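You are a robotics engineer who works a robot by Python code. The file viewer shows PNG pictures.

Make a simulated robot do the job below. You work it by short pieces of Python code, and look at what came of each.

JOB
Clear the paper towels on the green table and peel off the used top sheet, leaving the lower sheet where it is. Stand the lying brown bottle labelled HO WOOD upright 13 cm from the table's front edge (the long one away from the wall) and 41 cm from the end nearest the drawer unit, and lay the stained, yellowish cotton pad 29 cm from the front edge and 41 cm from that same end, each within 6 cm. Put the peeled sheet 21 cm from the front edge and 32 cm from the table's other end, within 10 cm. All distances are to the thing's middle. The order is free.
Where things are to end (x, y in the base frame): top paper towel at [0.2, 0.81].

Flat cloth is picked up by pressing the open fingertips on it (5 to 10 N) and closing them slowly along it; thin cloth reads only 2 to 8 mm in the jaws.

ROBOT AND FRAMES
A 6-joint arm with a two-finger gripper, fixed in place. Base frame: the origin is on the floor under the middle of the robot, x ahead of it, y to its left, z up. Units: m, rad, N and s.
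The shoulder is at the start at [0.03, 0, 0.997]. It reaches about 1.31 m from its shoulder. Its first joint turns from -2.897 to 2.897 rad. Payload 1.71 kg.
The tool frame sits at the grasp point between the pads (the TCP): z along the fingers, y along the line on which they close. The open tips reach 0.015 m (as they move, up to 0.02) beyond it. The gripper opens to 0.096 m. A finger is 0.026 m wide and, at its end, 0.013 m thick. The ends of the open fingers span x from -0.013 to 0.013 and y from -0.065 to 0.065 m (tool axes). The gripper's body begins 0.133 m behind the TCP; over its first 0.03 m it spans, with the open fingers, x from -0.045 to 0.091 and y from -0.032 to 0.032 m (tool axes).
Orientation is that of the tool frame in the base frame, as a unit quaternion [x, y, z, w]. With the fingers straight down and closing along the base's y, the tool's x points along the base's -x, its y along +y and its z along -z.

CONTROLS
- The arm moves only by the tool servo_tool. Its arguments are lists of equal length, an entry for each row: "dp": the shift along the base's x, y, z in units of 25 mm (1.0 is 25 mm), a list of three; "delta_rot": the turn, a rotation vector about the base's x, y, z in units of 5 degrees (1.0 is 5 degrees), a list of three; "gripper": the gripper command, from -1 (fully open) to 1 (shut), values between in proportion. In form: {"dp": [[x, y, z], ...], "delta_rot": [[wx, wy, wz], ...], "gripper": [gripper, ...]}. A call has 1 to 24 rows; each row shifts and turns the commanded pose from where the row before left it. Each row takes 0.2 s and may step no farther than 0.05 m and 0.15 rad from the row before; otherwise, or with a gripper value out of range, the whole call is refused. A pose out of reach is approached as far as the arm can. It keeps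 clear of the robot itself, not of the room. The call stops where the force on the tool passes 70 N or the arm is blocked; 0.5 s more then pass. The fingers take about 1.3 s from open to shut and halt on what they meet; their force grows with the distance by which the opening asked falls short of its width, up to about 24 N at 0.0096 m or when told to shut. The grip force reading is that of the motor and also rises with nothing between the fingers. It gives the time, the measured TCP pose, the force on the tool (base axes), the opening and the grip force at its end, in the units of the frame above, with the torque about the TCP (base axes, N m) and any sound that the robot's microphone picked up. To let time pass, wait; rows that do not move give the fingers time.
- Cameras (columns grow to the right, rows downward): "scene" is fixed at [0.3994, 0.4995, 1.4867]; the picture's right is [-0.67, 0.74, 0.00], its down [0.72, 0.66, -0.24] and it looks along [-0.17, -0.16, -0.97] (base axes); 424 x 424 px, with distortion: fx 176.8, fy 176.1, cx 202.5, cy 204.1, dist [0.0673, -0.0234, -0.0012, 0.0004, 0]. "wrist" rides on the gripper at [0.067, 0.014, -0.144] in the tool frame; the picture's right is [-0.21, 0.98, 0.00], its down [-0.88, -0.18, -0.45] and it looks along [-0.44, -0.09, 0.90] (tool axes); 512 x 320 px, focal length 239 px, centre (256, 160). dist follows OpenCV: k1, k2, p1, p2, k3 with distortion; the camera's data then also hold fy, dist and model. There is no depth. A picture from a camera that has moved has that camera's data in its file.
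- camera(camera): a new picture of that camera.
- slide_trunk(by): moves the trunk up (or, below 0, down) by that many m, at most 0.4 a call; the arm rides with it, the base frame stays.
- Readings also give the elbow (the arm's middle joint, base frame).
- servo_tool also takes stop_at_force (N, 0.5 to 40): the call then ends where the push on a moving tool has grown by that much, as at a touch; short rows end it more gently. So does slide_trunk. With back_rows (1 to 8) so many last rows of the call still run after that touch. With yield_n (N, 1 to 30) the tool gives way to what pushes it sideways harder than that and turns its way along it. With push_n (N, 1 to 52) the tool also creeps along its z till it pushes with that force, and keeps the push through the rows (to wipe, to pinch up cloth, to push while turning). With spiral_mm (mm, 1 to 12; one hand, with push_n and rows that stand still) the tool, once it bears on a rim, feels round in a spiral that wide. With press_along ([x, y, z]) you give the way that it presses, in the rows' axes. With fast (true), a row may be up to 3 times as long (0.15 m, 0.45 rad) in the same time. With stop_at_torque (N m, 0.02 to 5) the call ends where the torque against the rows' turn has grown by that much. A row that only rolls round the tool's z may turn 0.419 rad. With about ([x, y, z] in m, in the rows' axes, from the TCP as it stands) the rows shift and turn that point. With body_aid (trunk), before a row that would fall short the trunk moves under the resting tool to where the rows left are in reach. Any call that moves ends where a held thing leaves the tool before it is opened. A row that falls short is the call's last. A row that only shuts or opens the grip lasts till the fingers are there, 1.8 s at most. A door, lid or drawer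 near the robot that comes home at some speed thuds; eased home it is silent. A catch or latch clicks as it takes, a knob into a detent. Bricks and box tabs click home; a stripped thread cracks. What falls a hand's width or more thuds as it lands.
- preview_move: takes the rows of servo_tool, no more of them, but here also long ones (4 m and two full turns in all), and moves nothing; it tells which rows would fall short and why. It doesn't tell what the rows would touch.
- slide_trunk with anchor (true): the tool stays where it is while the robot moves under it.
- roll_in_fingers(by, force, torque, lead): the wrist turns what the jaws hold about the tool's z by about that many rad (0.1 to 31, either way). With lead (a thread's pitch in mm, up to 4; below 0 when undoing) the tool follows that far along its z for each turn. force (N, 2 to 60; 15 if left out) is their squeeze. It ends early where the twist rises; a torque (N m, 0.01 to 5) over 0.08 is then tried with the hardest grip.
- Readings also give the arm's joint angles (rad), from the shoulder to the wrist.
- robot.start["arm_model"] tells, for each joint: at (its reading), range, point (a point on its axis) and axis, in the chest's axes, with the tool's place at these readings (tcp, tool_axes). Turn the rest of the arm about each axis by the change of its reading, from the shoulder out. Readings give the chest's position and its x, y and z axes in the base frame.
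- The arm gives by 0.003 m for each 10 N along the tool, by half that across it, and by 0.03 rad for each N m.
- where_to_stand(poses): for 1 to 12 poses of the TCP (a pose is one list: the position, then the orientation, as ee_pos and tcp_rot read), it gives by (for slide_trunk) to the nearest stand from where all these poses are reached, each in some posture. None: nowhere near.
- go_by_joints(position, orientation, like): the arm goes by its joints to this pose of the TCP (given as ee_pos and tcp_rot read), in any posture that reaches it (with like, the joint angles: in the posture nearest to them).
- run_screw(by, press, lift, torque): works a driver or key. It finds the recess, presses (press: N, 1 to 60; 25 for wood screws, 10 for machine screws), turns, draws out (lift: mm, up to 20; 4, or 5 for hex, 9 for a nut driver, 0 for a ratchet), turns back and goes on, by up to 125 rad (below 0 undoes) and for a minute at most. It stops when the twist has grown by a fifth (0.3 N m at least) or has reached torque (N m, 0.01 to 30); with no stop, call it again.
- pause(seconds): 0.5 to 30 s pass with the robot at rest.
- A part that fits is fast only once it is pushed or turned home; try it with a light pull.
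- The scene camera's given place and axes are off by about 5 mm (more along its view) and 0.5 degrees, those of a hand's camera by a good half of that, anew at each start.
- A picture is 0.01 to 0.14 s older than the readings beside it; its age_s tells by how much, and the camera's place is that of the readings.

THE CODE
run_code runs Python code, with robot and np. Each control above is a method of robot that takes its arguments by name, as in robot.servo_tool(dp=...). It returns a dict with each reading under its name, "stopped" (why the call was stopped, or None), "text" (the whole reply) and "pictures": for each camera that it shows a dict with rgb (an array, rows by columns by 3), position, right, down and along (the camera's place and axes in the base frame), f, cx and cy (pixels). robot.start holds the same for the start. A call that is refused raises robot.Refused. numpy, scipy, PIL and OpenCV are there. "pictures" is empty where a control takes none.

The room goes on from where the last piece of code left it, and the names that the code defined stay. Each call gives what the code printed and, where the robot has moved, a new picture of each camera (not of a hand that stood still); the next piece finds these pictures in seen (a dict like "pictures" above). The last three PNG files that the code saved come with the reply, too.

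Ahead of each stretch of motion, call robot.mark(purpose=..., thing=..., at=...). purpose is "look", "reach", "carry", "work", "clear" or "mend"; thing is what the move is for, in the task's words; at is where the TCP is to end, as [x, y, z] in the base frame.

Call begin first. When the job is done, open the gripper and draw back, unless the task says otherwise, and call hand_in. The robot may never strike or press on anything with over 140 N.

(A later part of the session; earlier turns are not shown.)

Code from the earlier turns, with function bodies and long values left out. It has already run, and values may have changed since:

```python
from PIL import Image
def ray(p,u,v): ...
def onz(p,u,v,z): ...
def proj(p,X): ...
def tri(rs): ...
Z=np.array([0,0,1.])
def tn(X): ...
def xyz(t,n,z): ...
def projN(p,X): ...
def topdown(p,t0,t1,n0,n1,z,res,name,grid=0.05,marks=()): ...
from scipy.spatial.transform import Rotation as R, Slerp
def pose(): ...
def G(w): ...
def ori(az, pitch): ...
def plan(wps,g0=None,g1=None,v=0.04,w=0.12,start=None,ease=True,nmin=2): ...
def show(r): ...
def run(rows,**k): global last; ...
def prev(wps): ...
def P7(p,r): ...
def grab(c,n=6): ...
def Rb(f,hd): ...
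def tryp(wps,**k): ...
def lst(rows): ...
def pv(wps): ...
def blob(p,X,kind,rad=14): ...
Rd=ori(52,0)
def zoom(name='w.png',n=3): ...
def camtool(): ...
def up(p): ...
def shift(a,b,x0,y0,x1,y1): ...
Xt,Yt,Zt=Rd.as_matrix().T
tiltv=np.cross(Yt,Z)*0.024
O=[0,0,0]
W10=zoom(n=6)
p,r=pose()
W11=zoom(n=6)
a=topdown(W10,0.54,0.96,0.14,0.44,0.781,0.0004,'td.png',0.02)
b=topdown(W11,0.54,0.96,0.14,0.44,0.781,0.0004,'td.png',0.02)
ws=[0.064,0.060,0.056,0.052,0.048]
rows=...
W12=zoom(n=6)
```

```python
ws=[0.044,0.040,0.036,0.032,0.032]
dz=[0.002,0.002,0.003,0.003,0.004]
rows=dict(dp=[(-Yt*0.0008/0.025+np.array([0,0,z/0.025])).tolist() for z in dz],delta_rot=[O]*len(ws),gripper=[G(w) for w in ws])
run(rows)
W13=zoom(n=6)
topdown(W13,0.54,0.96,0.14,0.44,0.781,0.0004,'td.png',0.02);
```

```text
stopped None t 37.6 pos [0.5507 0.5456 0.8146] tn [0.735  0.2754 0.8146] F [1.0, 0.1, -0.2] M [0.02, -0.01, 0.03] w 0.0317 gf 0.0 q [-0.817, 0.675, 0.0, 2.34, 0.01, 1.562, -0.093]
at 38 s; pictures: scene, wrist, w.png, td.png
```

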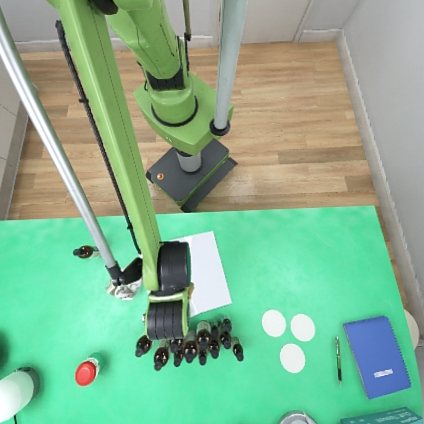

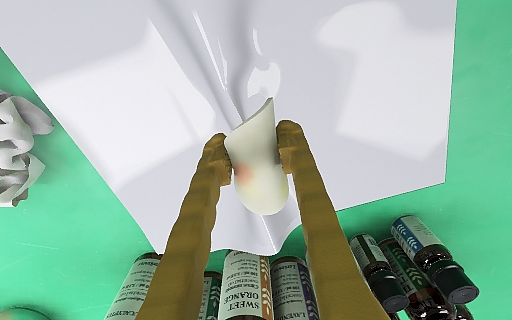

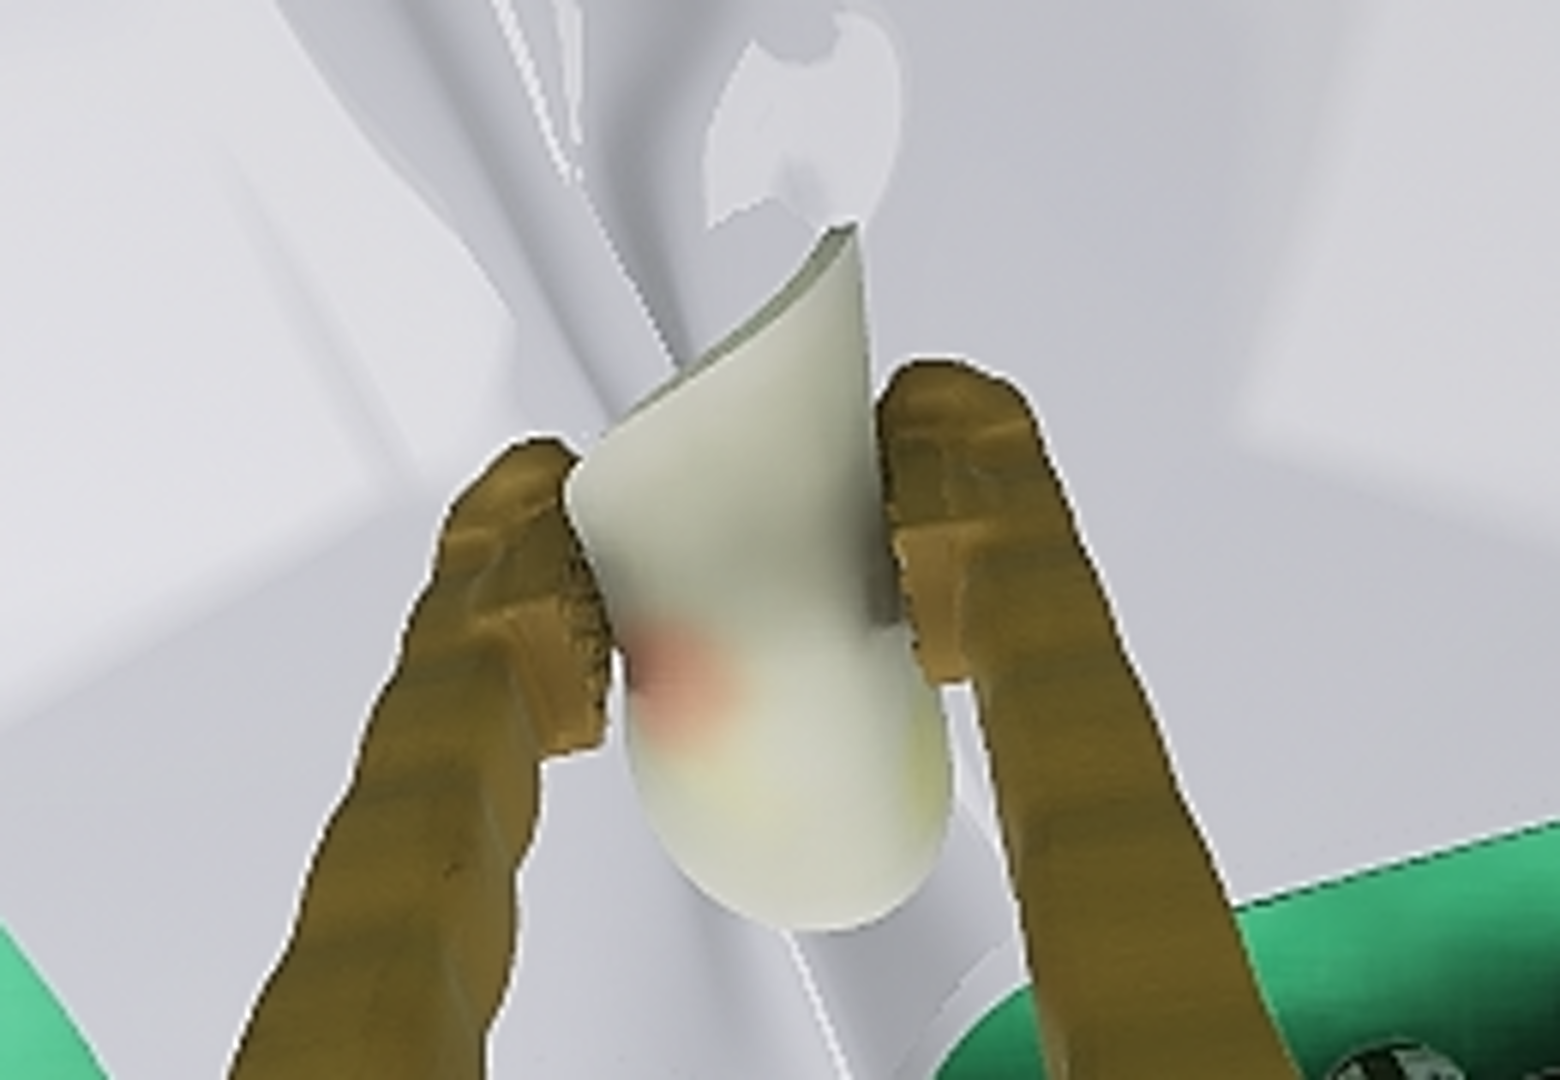

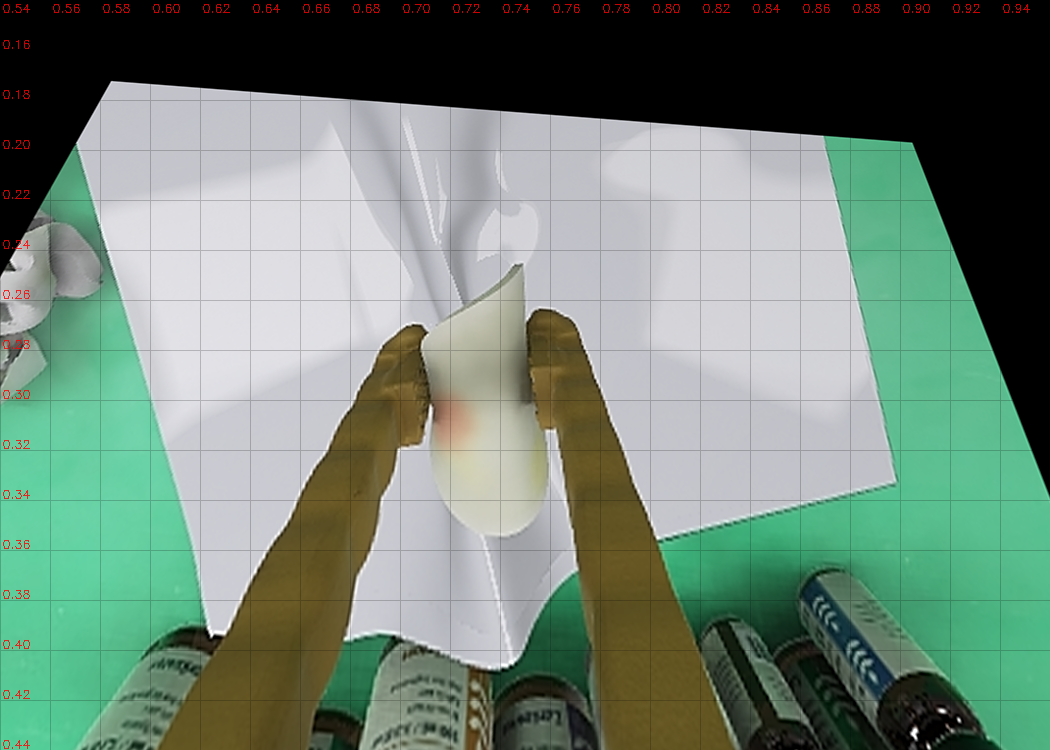

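```python
PT=xyz(0.404,0.29,0.80)
robot.mark(purpose='carry',thing='stained cotton pad',at=PT.tolist())
ws=[0.028,0.028,0.024,0.020,0.020]
dz=[0.005,0.008,0.008,0.010,0.010]
rows=dict(dp=[[0,0,z/0.025] for z in dz],delta_rot=[O]*len(ws),gripper=[G(w) for w in ws])
run(rows)
W14=zoom(n=6)
```

```text
stopped None t 39.7 pos [0.5515 0.5446 0.8543] tn [0.7337 0.2752 0.8543] F [0.2, 0.3, -0.3] M [-0.01, 0.01, 0.02] w 0.0199 gf 0.1 q [-0.817, 0.621, 0.0, 2.271, 0.012, 1.564, -0.093]
at 40 s; pictures: scene, wrist, w.png
```

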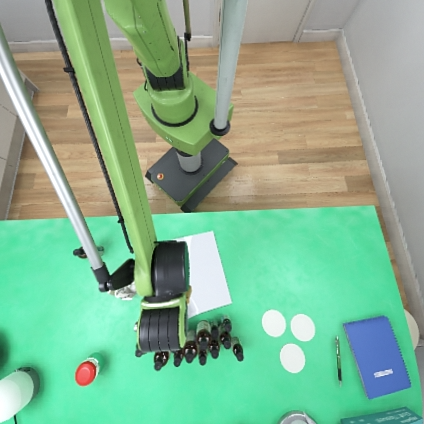

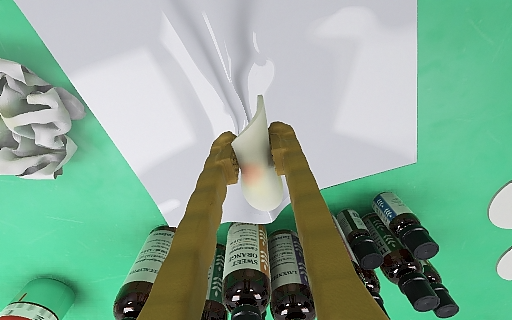

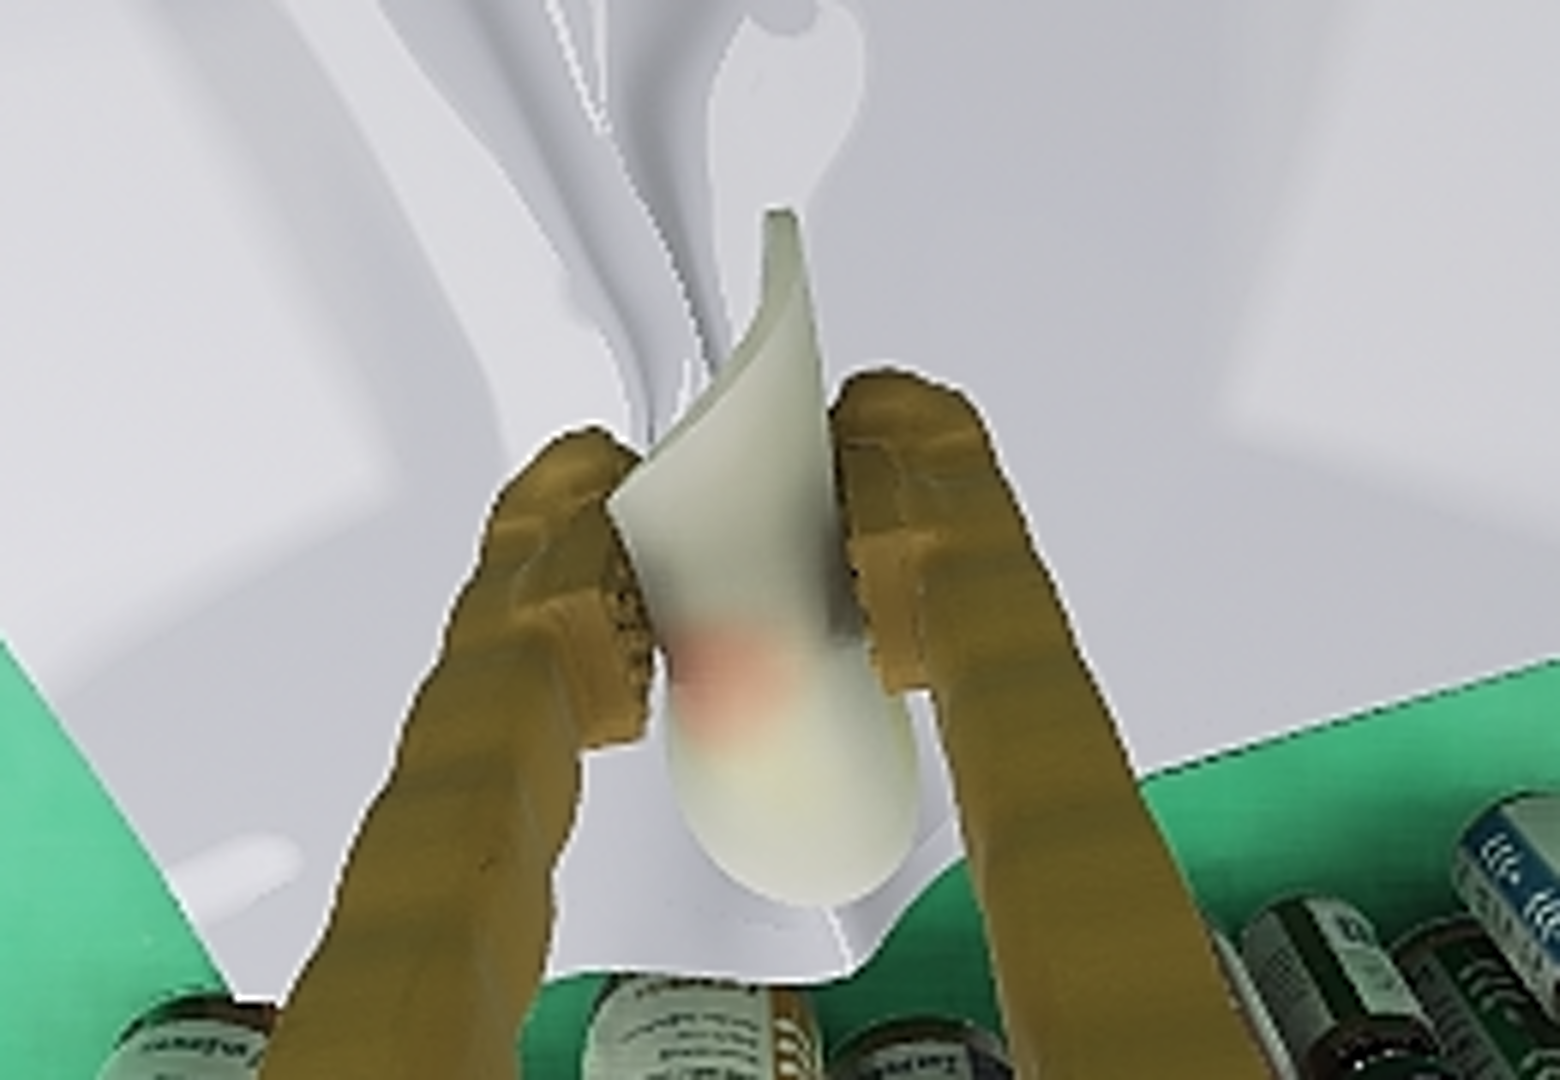

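```python
Rq=ori(32,0)
wps=[(xyz(0.68,0.28,0.89),ori(49,0)),(xyz(0.54,0.29,0.90),ori(40,0)),(xyz(0.42,0.29,0.875),ori(33,0)),(xyz(0.404,0.29,0.822),Rq)]
rows=plan(wps,G(0.013),v=0.028,w=0.1)
t=robot.preview_move(**rows)['text'];print(t,len(rows['dp']))
if 'every row' in t:
    run(rows);print(pose()[1].as_matrix().round(4))
    W15=zoom(n=4);S15=grab('scene',10)
    topdown(S15,0.3,1.0,0.02,0.52,0.781,0.0005,'td.png',0.05);
```

```text
every row is in reach 16
stopped None t 43.5 pos [0.7942 0.3214 0.8221] tn [0.4044 0.2904 0.8221] F [0.0, 0.0, -0.5] M [0.01, -0.01, 0.0] w 0.0134 gf 0.0 q [-0.408, 0.766, 0.0, 2.222, -0.01, 1.555, -0.152]
[[-8.466e-01 -5.322e-01  3.600e-03]
 [-5.323e-01  8.466e-01 -5.200e-03]
 [-3.000e-04 -6.300e-03 -1.000e+00]]
at 43 s; pictures: scene, wrist, w.png, td.png
```

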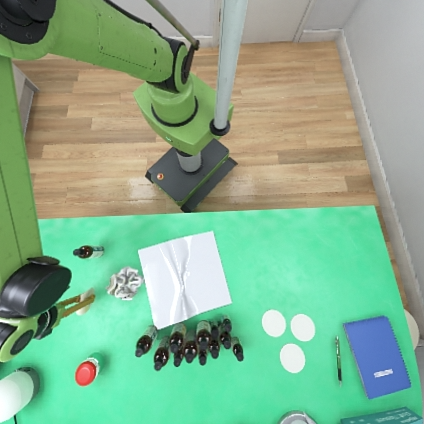

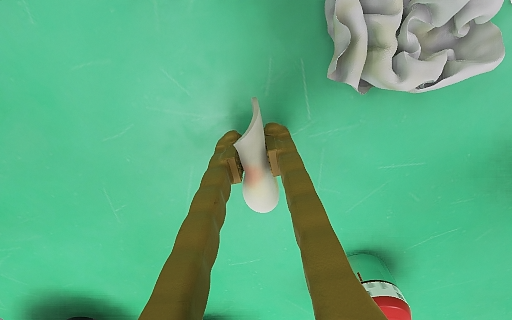

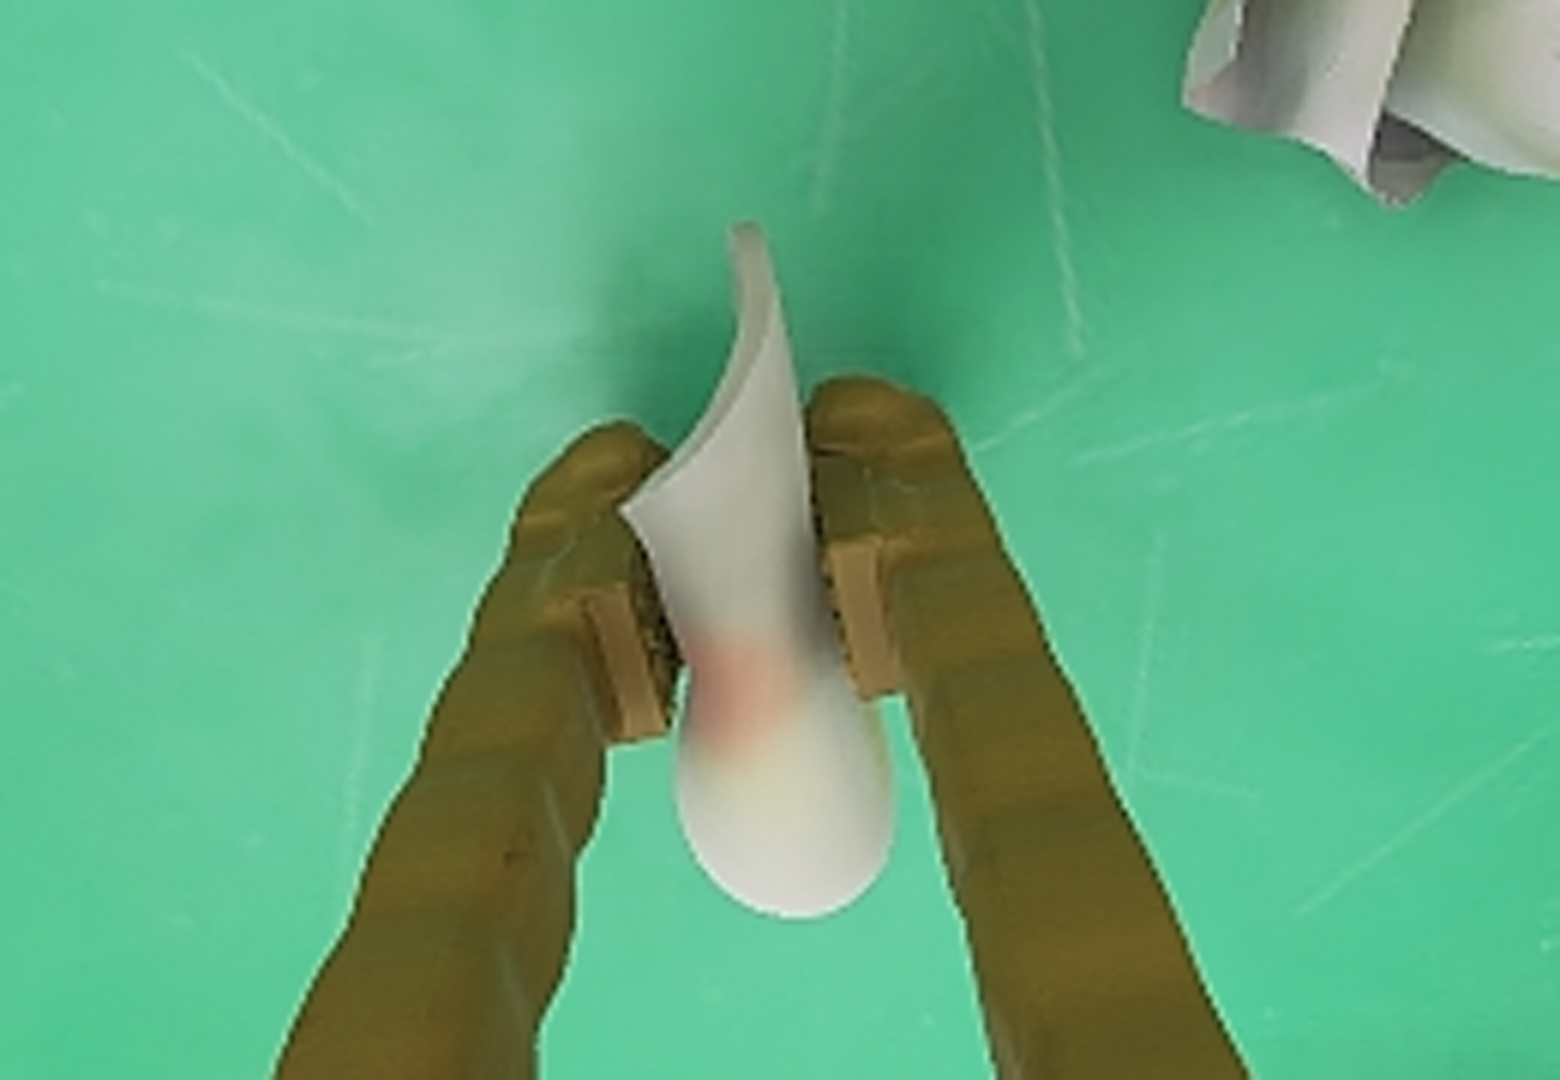

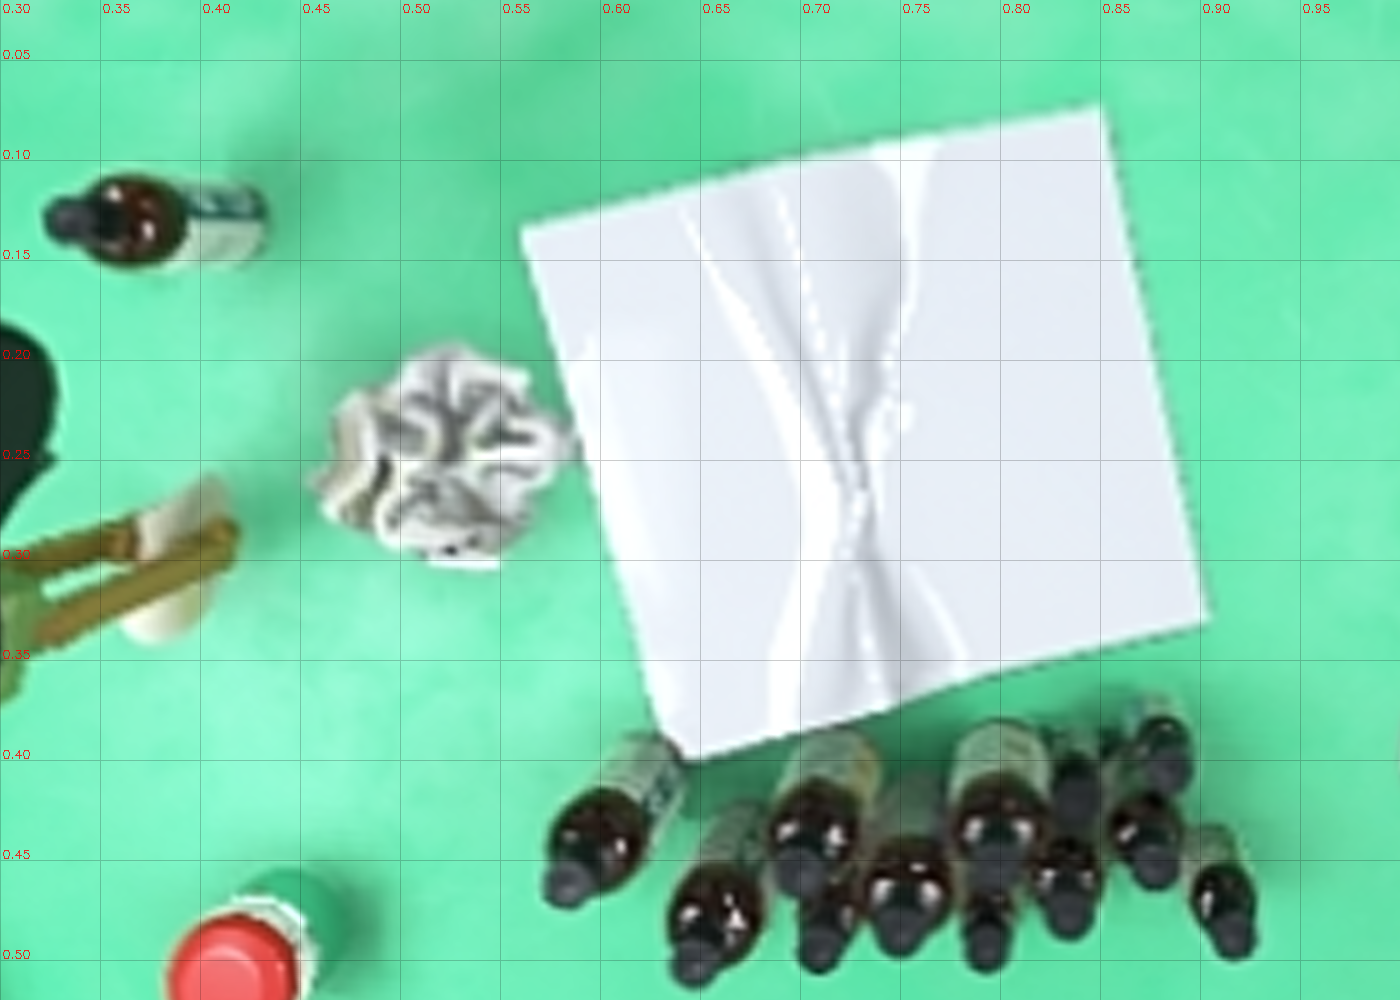

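```python
Yq=Rq.as_matrix()[:,1]
tgt=xyz(0.404,0.29,0.8015)+0.012*Yq
robot.mark(purpose='carry',thing='stained cotton pad',at=tgt.tolist())
rows=plan([(tgt,Rq)],G(0.013),v=0.007,ease=False)
ws=[0.013,0.022,0.032,0.043,0.055,0.067,0.079,0.090,0.096]
for i,w in enumerate(ws):
    rows['dp'].append((-Yq*0.0016/0.025*(i>0)).tolist());rows['delta_rot'].append(O);rows['gripper'].append(G(w))
run(rows)
W16=zoom(n=4)
```

```text
stopped None t 46.3 pos [0.7944 0.3199 0.8014] tn [0.4032 0.2895 0.8014] F [0.2, 1.0, 0.4] M [0.0, -0.01, 0.03] w 0.0962 gf 0.0 q [-0.403, 0.791, 0.0, 2.253, -0.003, 1.559, -0.152]
at 46 s; pictures: scene, wrist, w.png
```

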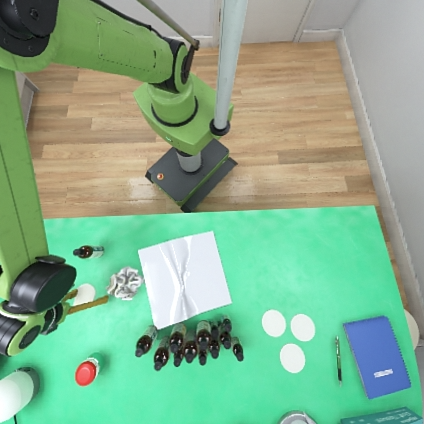

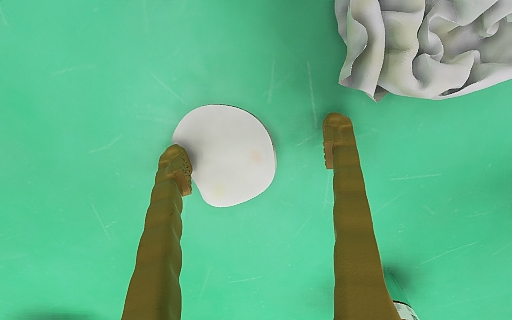

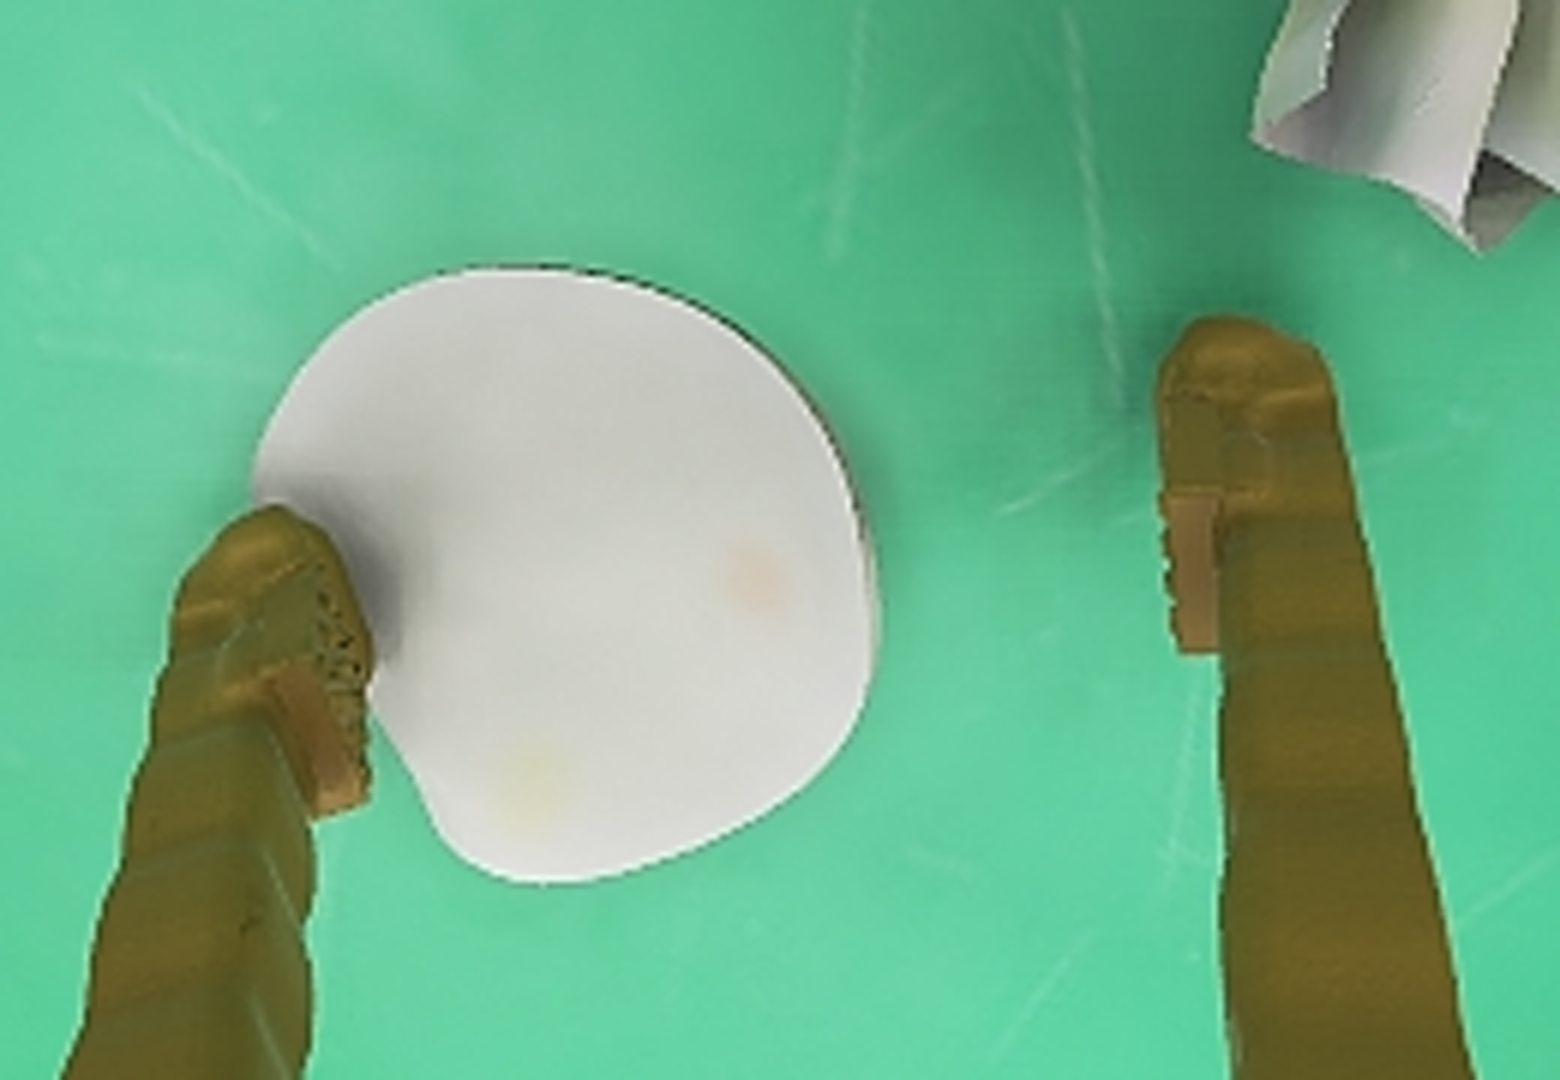

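```python
p,r=pose()
robot.mark(purpose='clear',thing='stained cotton pad',at=(p+[0,0,0.11]).tolist())
last=robot.slide_trunk(by=0.11);show(last)
W17=grab('wrist',4)
topdown(W17,0.25,0.6,0.15,0.45,0.781,0.0004,'td2.png',0.02,[(0.404,0.29)]);
SG=xyz(0.724,0.245,0.803);Rs=ori(53,0)
robot.mark(purpose='reach',thing='top paper towel',at=SG.tolist())
rows=plan([(xyz(0.58,0.26,0.90),ori(43,0)),(xyz(0.70,0.245,0.868),ori(52,0)),(SG+[0,0,0.033],Rs)],-1,G(0.05),v=0.04)
t=robot.preview_move(**rows)['text'];print(t,len(rows['dp']))
if 'every row' in t:
    run(rows);print(pose()[1].as_matrix().round(4))
    W18=grab('wrist',6)
    topdown(W18,0.54,0.96,0.12,0.44,0.795,0.0004,'td.png',0.02,[tn(SG)]);
    print(pv([(SG,Rs),(xyz(0.735,0.21,0.97),ori(48,0)),(xyz(0.95,0.2,0.97),ori(42,0)),(xyz(1.17,0.2,0.97),ori(41,0)),(xyz(1.24,0.2,0.81),ori(41,0))]))
```

```text
stopped None t 48.1 pos [0.7939 0.3206 0.9118] tn [0.404  0.2896 0.9118] F [0.5, -0.2, -1.2] M [0.02, 0.01, 0.01] w 0.0962 gf 0.0 q [-0.405, 0.789, 0.0, 2.255, -0.003, 1.559, -0.15]
every row is in reach 11
stopped None t 50.7 pos [0.5354 0.5161 0.8364] tn [0.7248 0.2437 0.8364] F [0.1, 0.0, -0.5] M [0.02, 0.02, -0.01] w 0.0501 gf 0.0 q [-0.812, 0.77, 0.0, 2.532, -0.012, 1.557, -0.113]
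[[-6.021e-01 -7.984e-01  1.800e-03]
 [-7.984e-01  6.021e-01  9.000e-04]
 [-1.800e-03 -9.000e-04 -1.000e+00]]
every row is in reach
at 51 s; pictures: scene, wrist, td2.png, td.png
```

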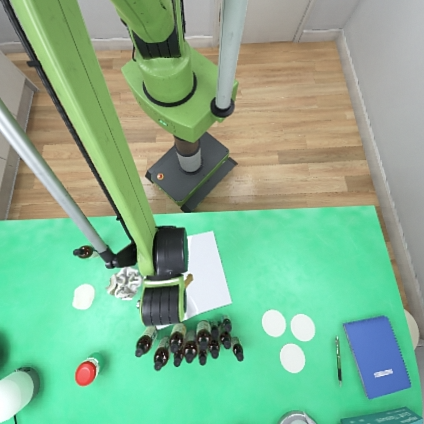

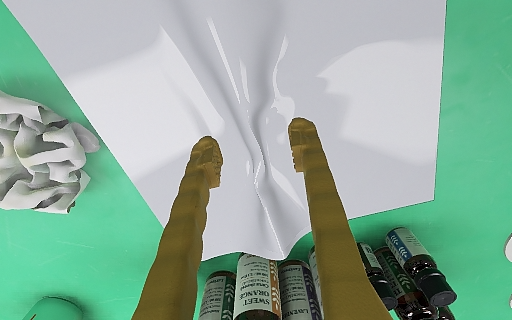

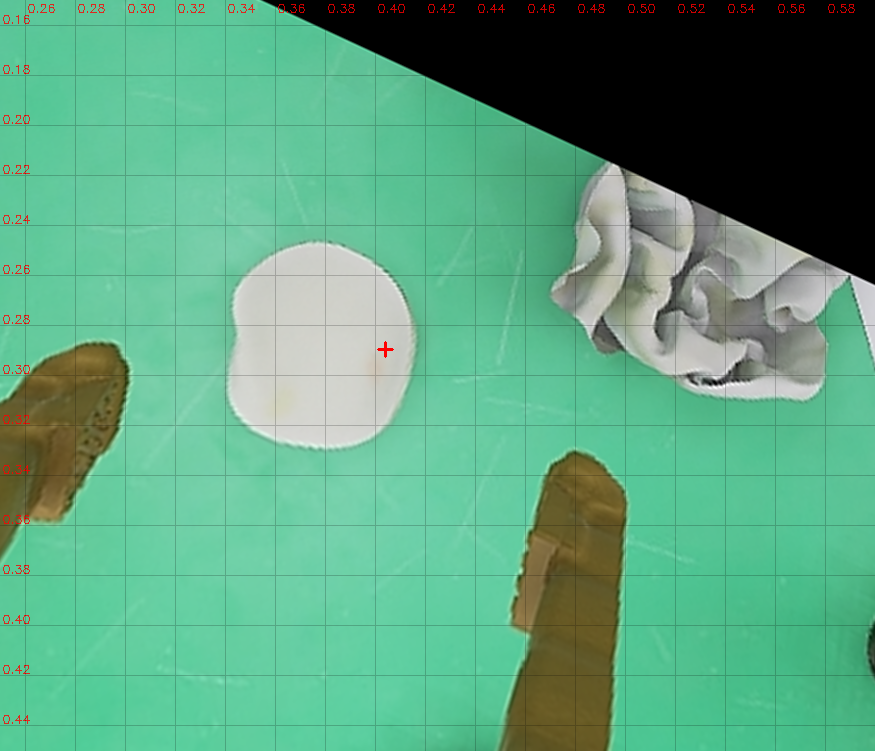

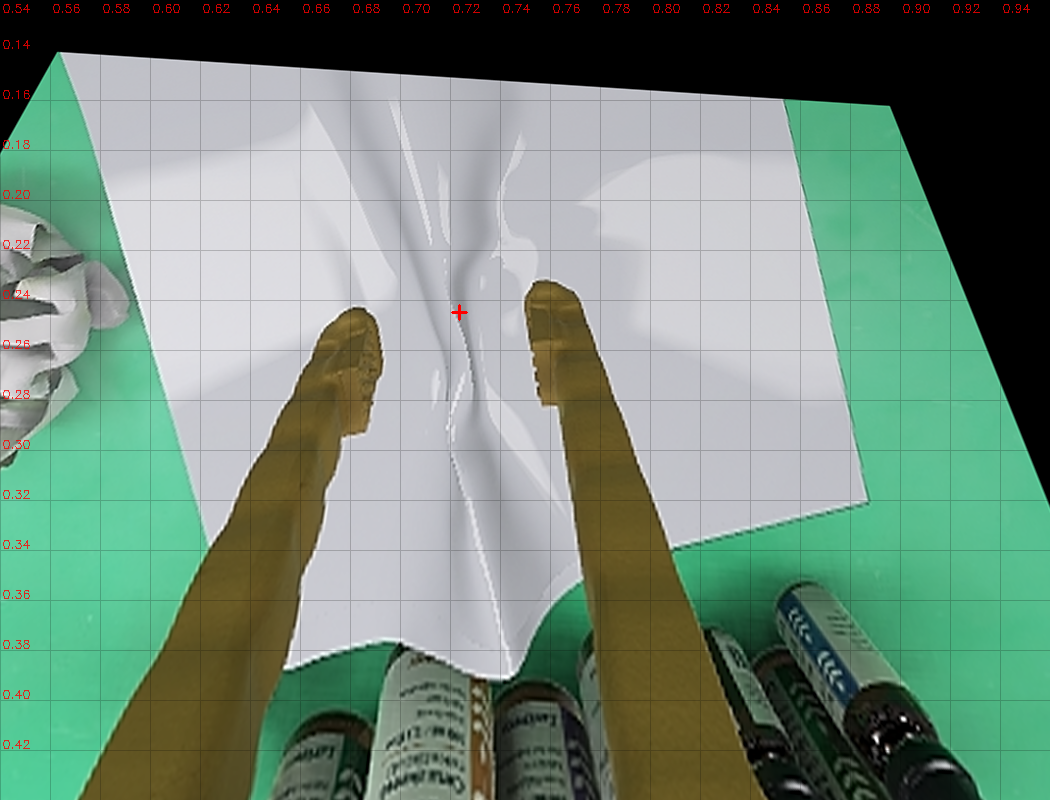

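```python
SG=xyz(0.7235,0.245,0.8018)
robot.mark(purpose='reach',thing='top paper towel',at=SG.tolist())
rows=plan([(SG,Rs)],G(0.05),G(0.044),v=0.014)
for w in [0.037,0.030,0.023,0.016,0.009,0.0,0.0]:
    rows['dp'].append(O);rows['delta_rot'].append(O);rows['gripper'].append(G(w))
run(rows)
W19=zoom(n=4)
```

```text
stopped None t 73.0 pos [0.5387 0.516  0.8026] tn [0.7224 0.246  0.8026] F [0.1, 1.0, 1.2] M [-0.01, 0.01, -0.01] w 0.0023 gf 9.4 q [-0.806, 0.829, 0.0, 2.581, -0.003, 1.562, -0.12]
at 73 s; pictures: scene, wrist, w.png
```

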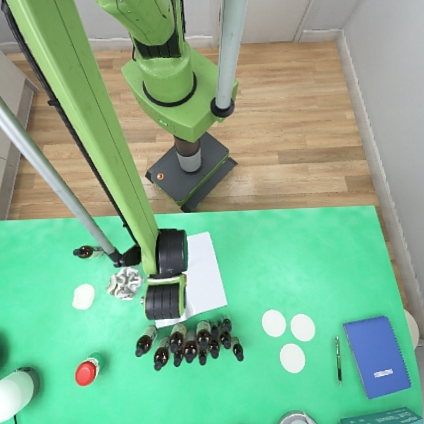

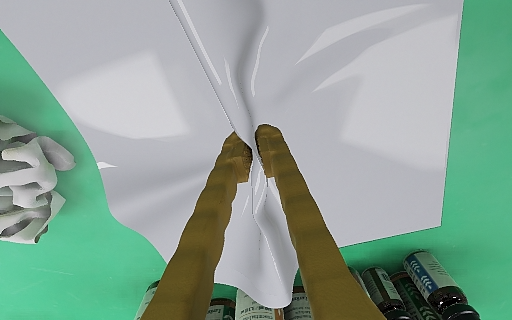

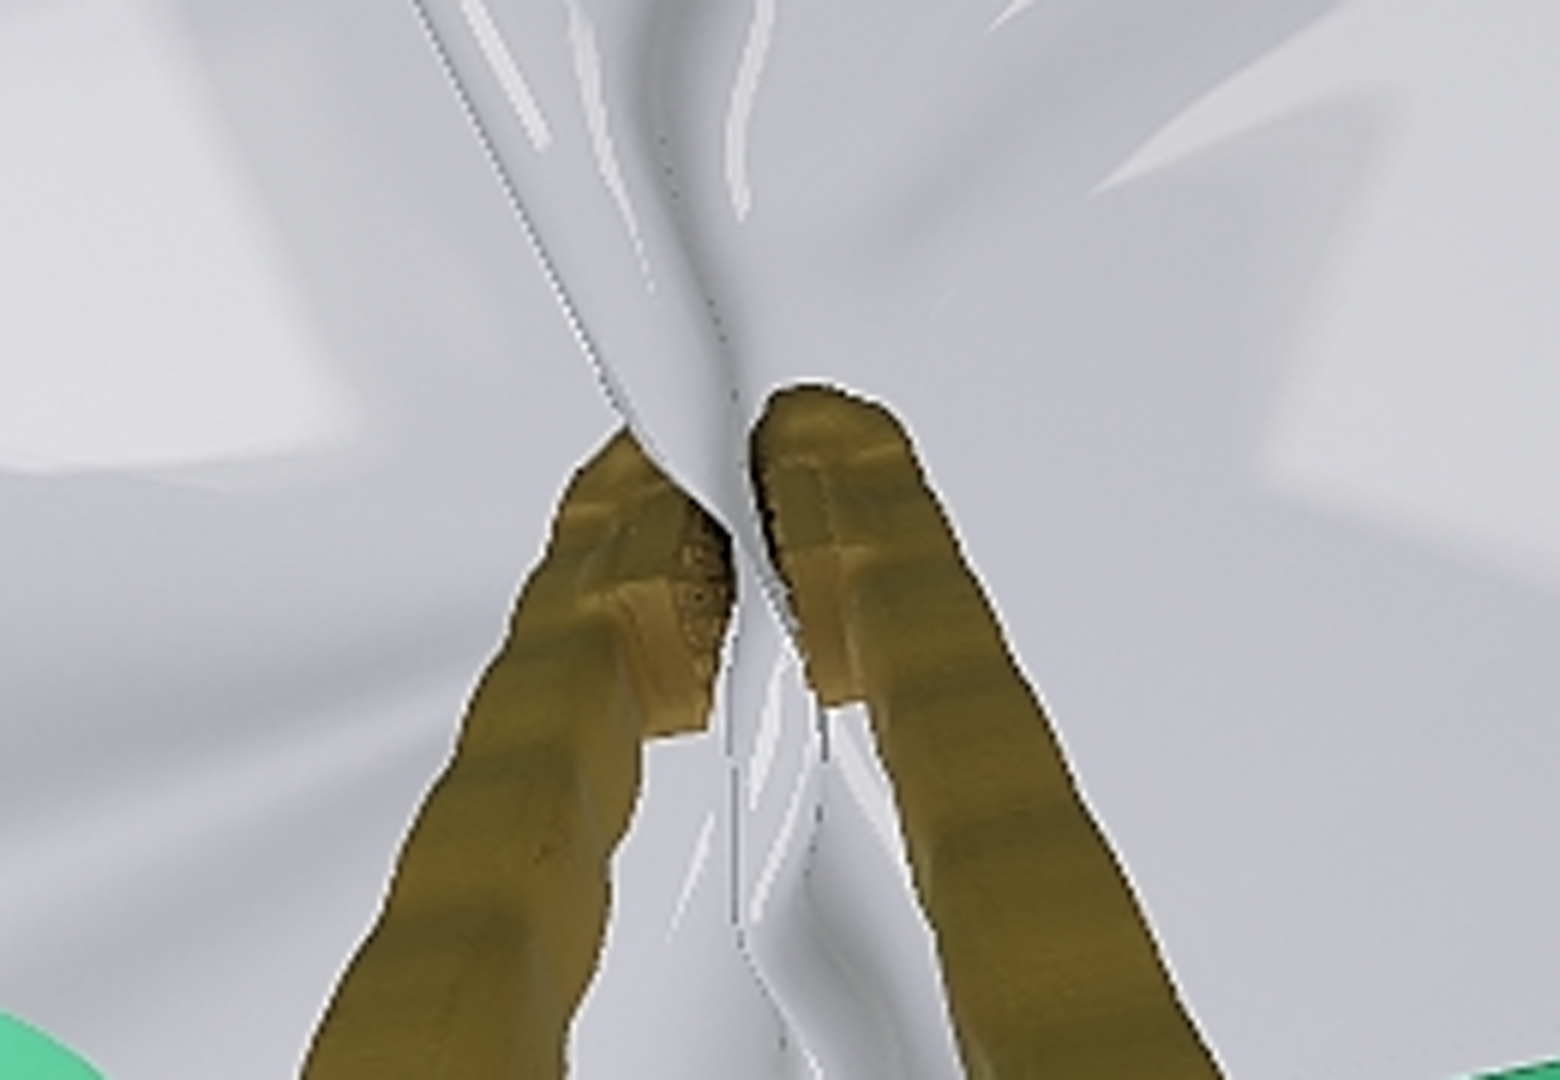

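```python
W19=grab('wrist',8);S19=grab('scene',8)
orig=[(0.552,0.139),(0.853,0.066),(0.920,0.319),(0.622,0.405)]
topdown(W19,0.54,0.96,0.12,0.46,0.781,0.0003,'td.png',0.02,orig);
topdown(S19,0.5,0.96,0.04,0.5,0.781,0.0004,'td2.png',0.05,orig);
Image.fromarray(W19['rgb']).resize((1792,1120),Image.BICUBIC).save('w.png')
print(last['text'])
```

```text
clock: 73.0
ee_pos: [0.5387, 0.516, 0.8026]
tcp_rot: [-0.446, 0.895, 0.003, -0.001]
contact_force: [0.1, 1.0, 1.2]
mean force: [0.14, 0.16, 0.4]
ft_torque: [-0.01, 0.01, -0.01]
grip_width: 0.0023
grasp_force: 9.4
joint angles: [-0.806, 0.829, 0.0, 2.581, -0.003, 1.562, -0.12]
elbow: [0.2841, 0.2673, 1.4534]
joints allow a turn about the tool's z of: [3.142, -2.793]
trunk travel left (down, up): [-0.284, 0.106]
chest position: [0.0183, 0.0001, 1.1152]
chest axes: [[0.9999, 0.0, -0.0157], [0.0, 1.0, -0.0001], [0.0157, 0.0001, 0.9999]]
at 73 s; pictures: td.png, td2.png, w.png
```

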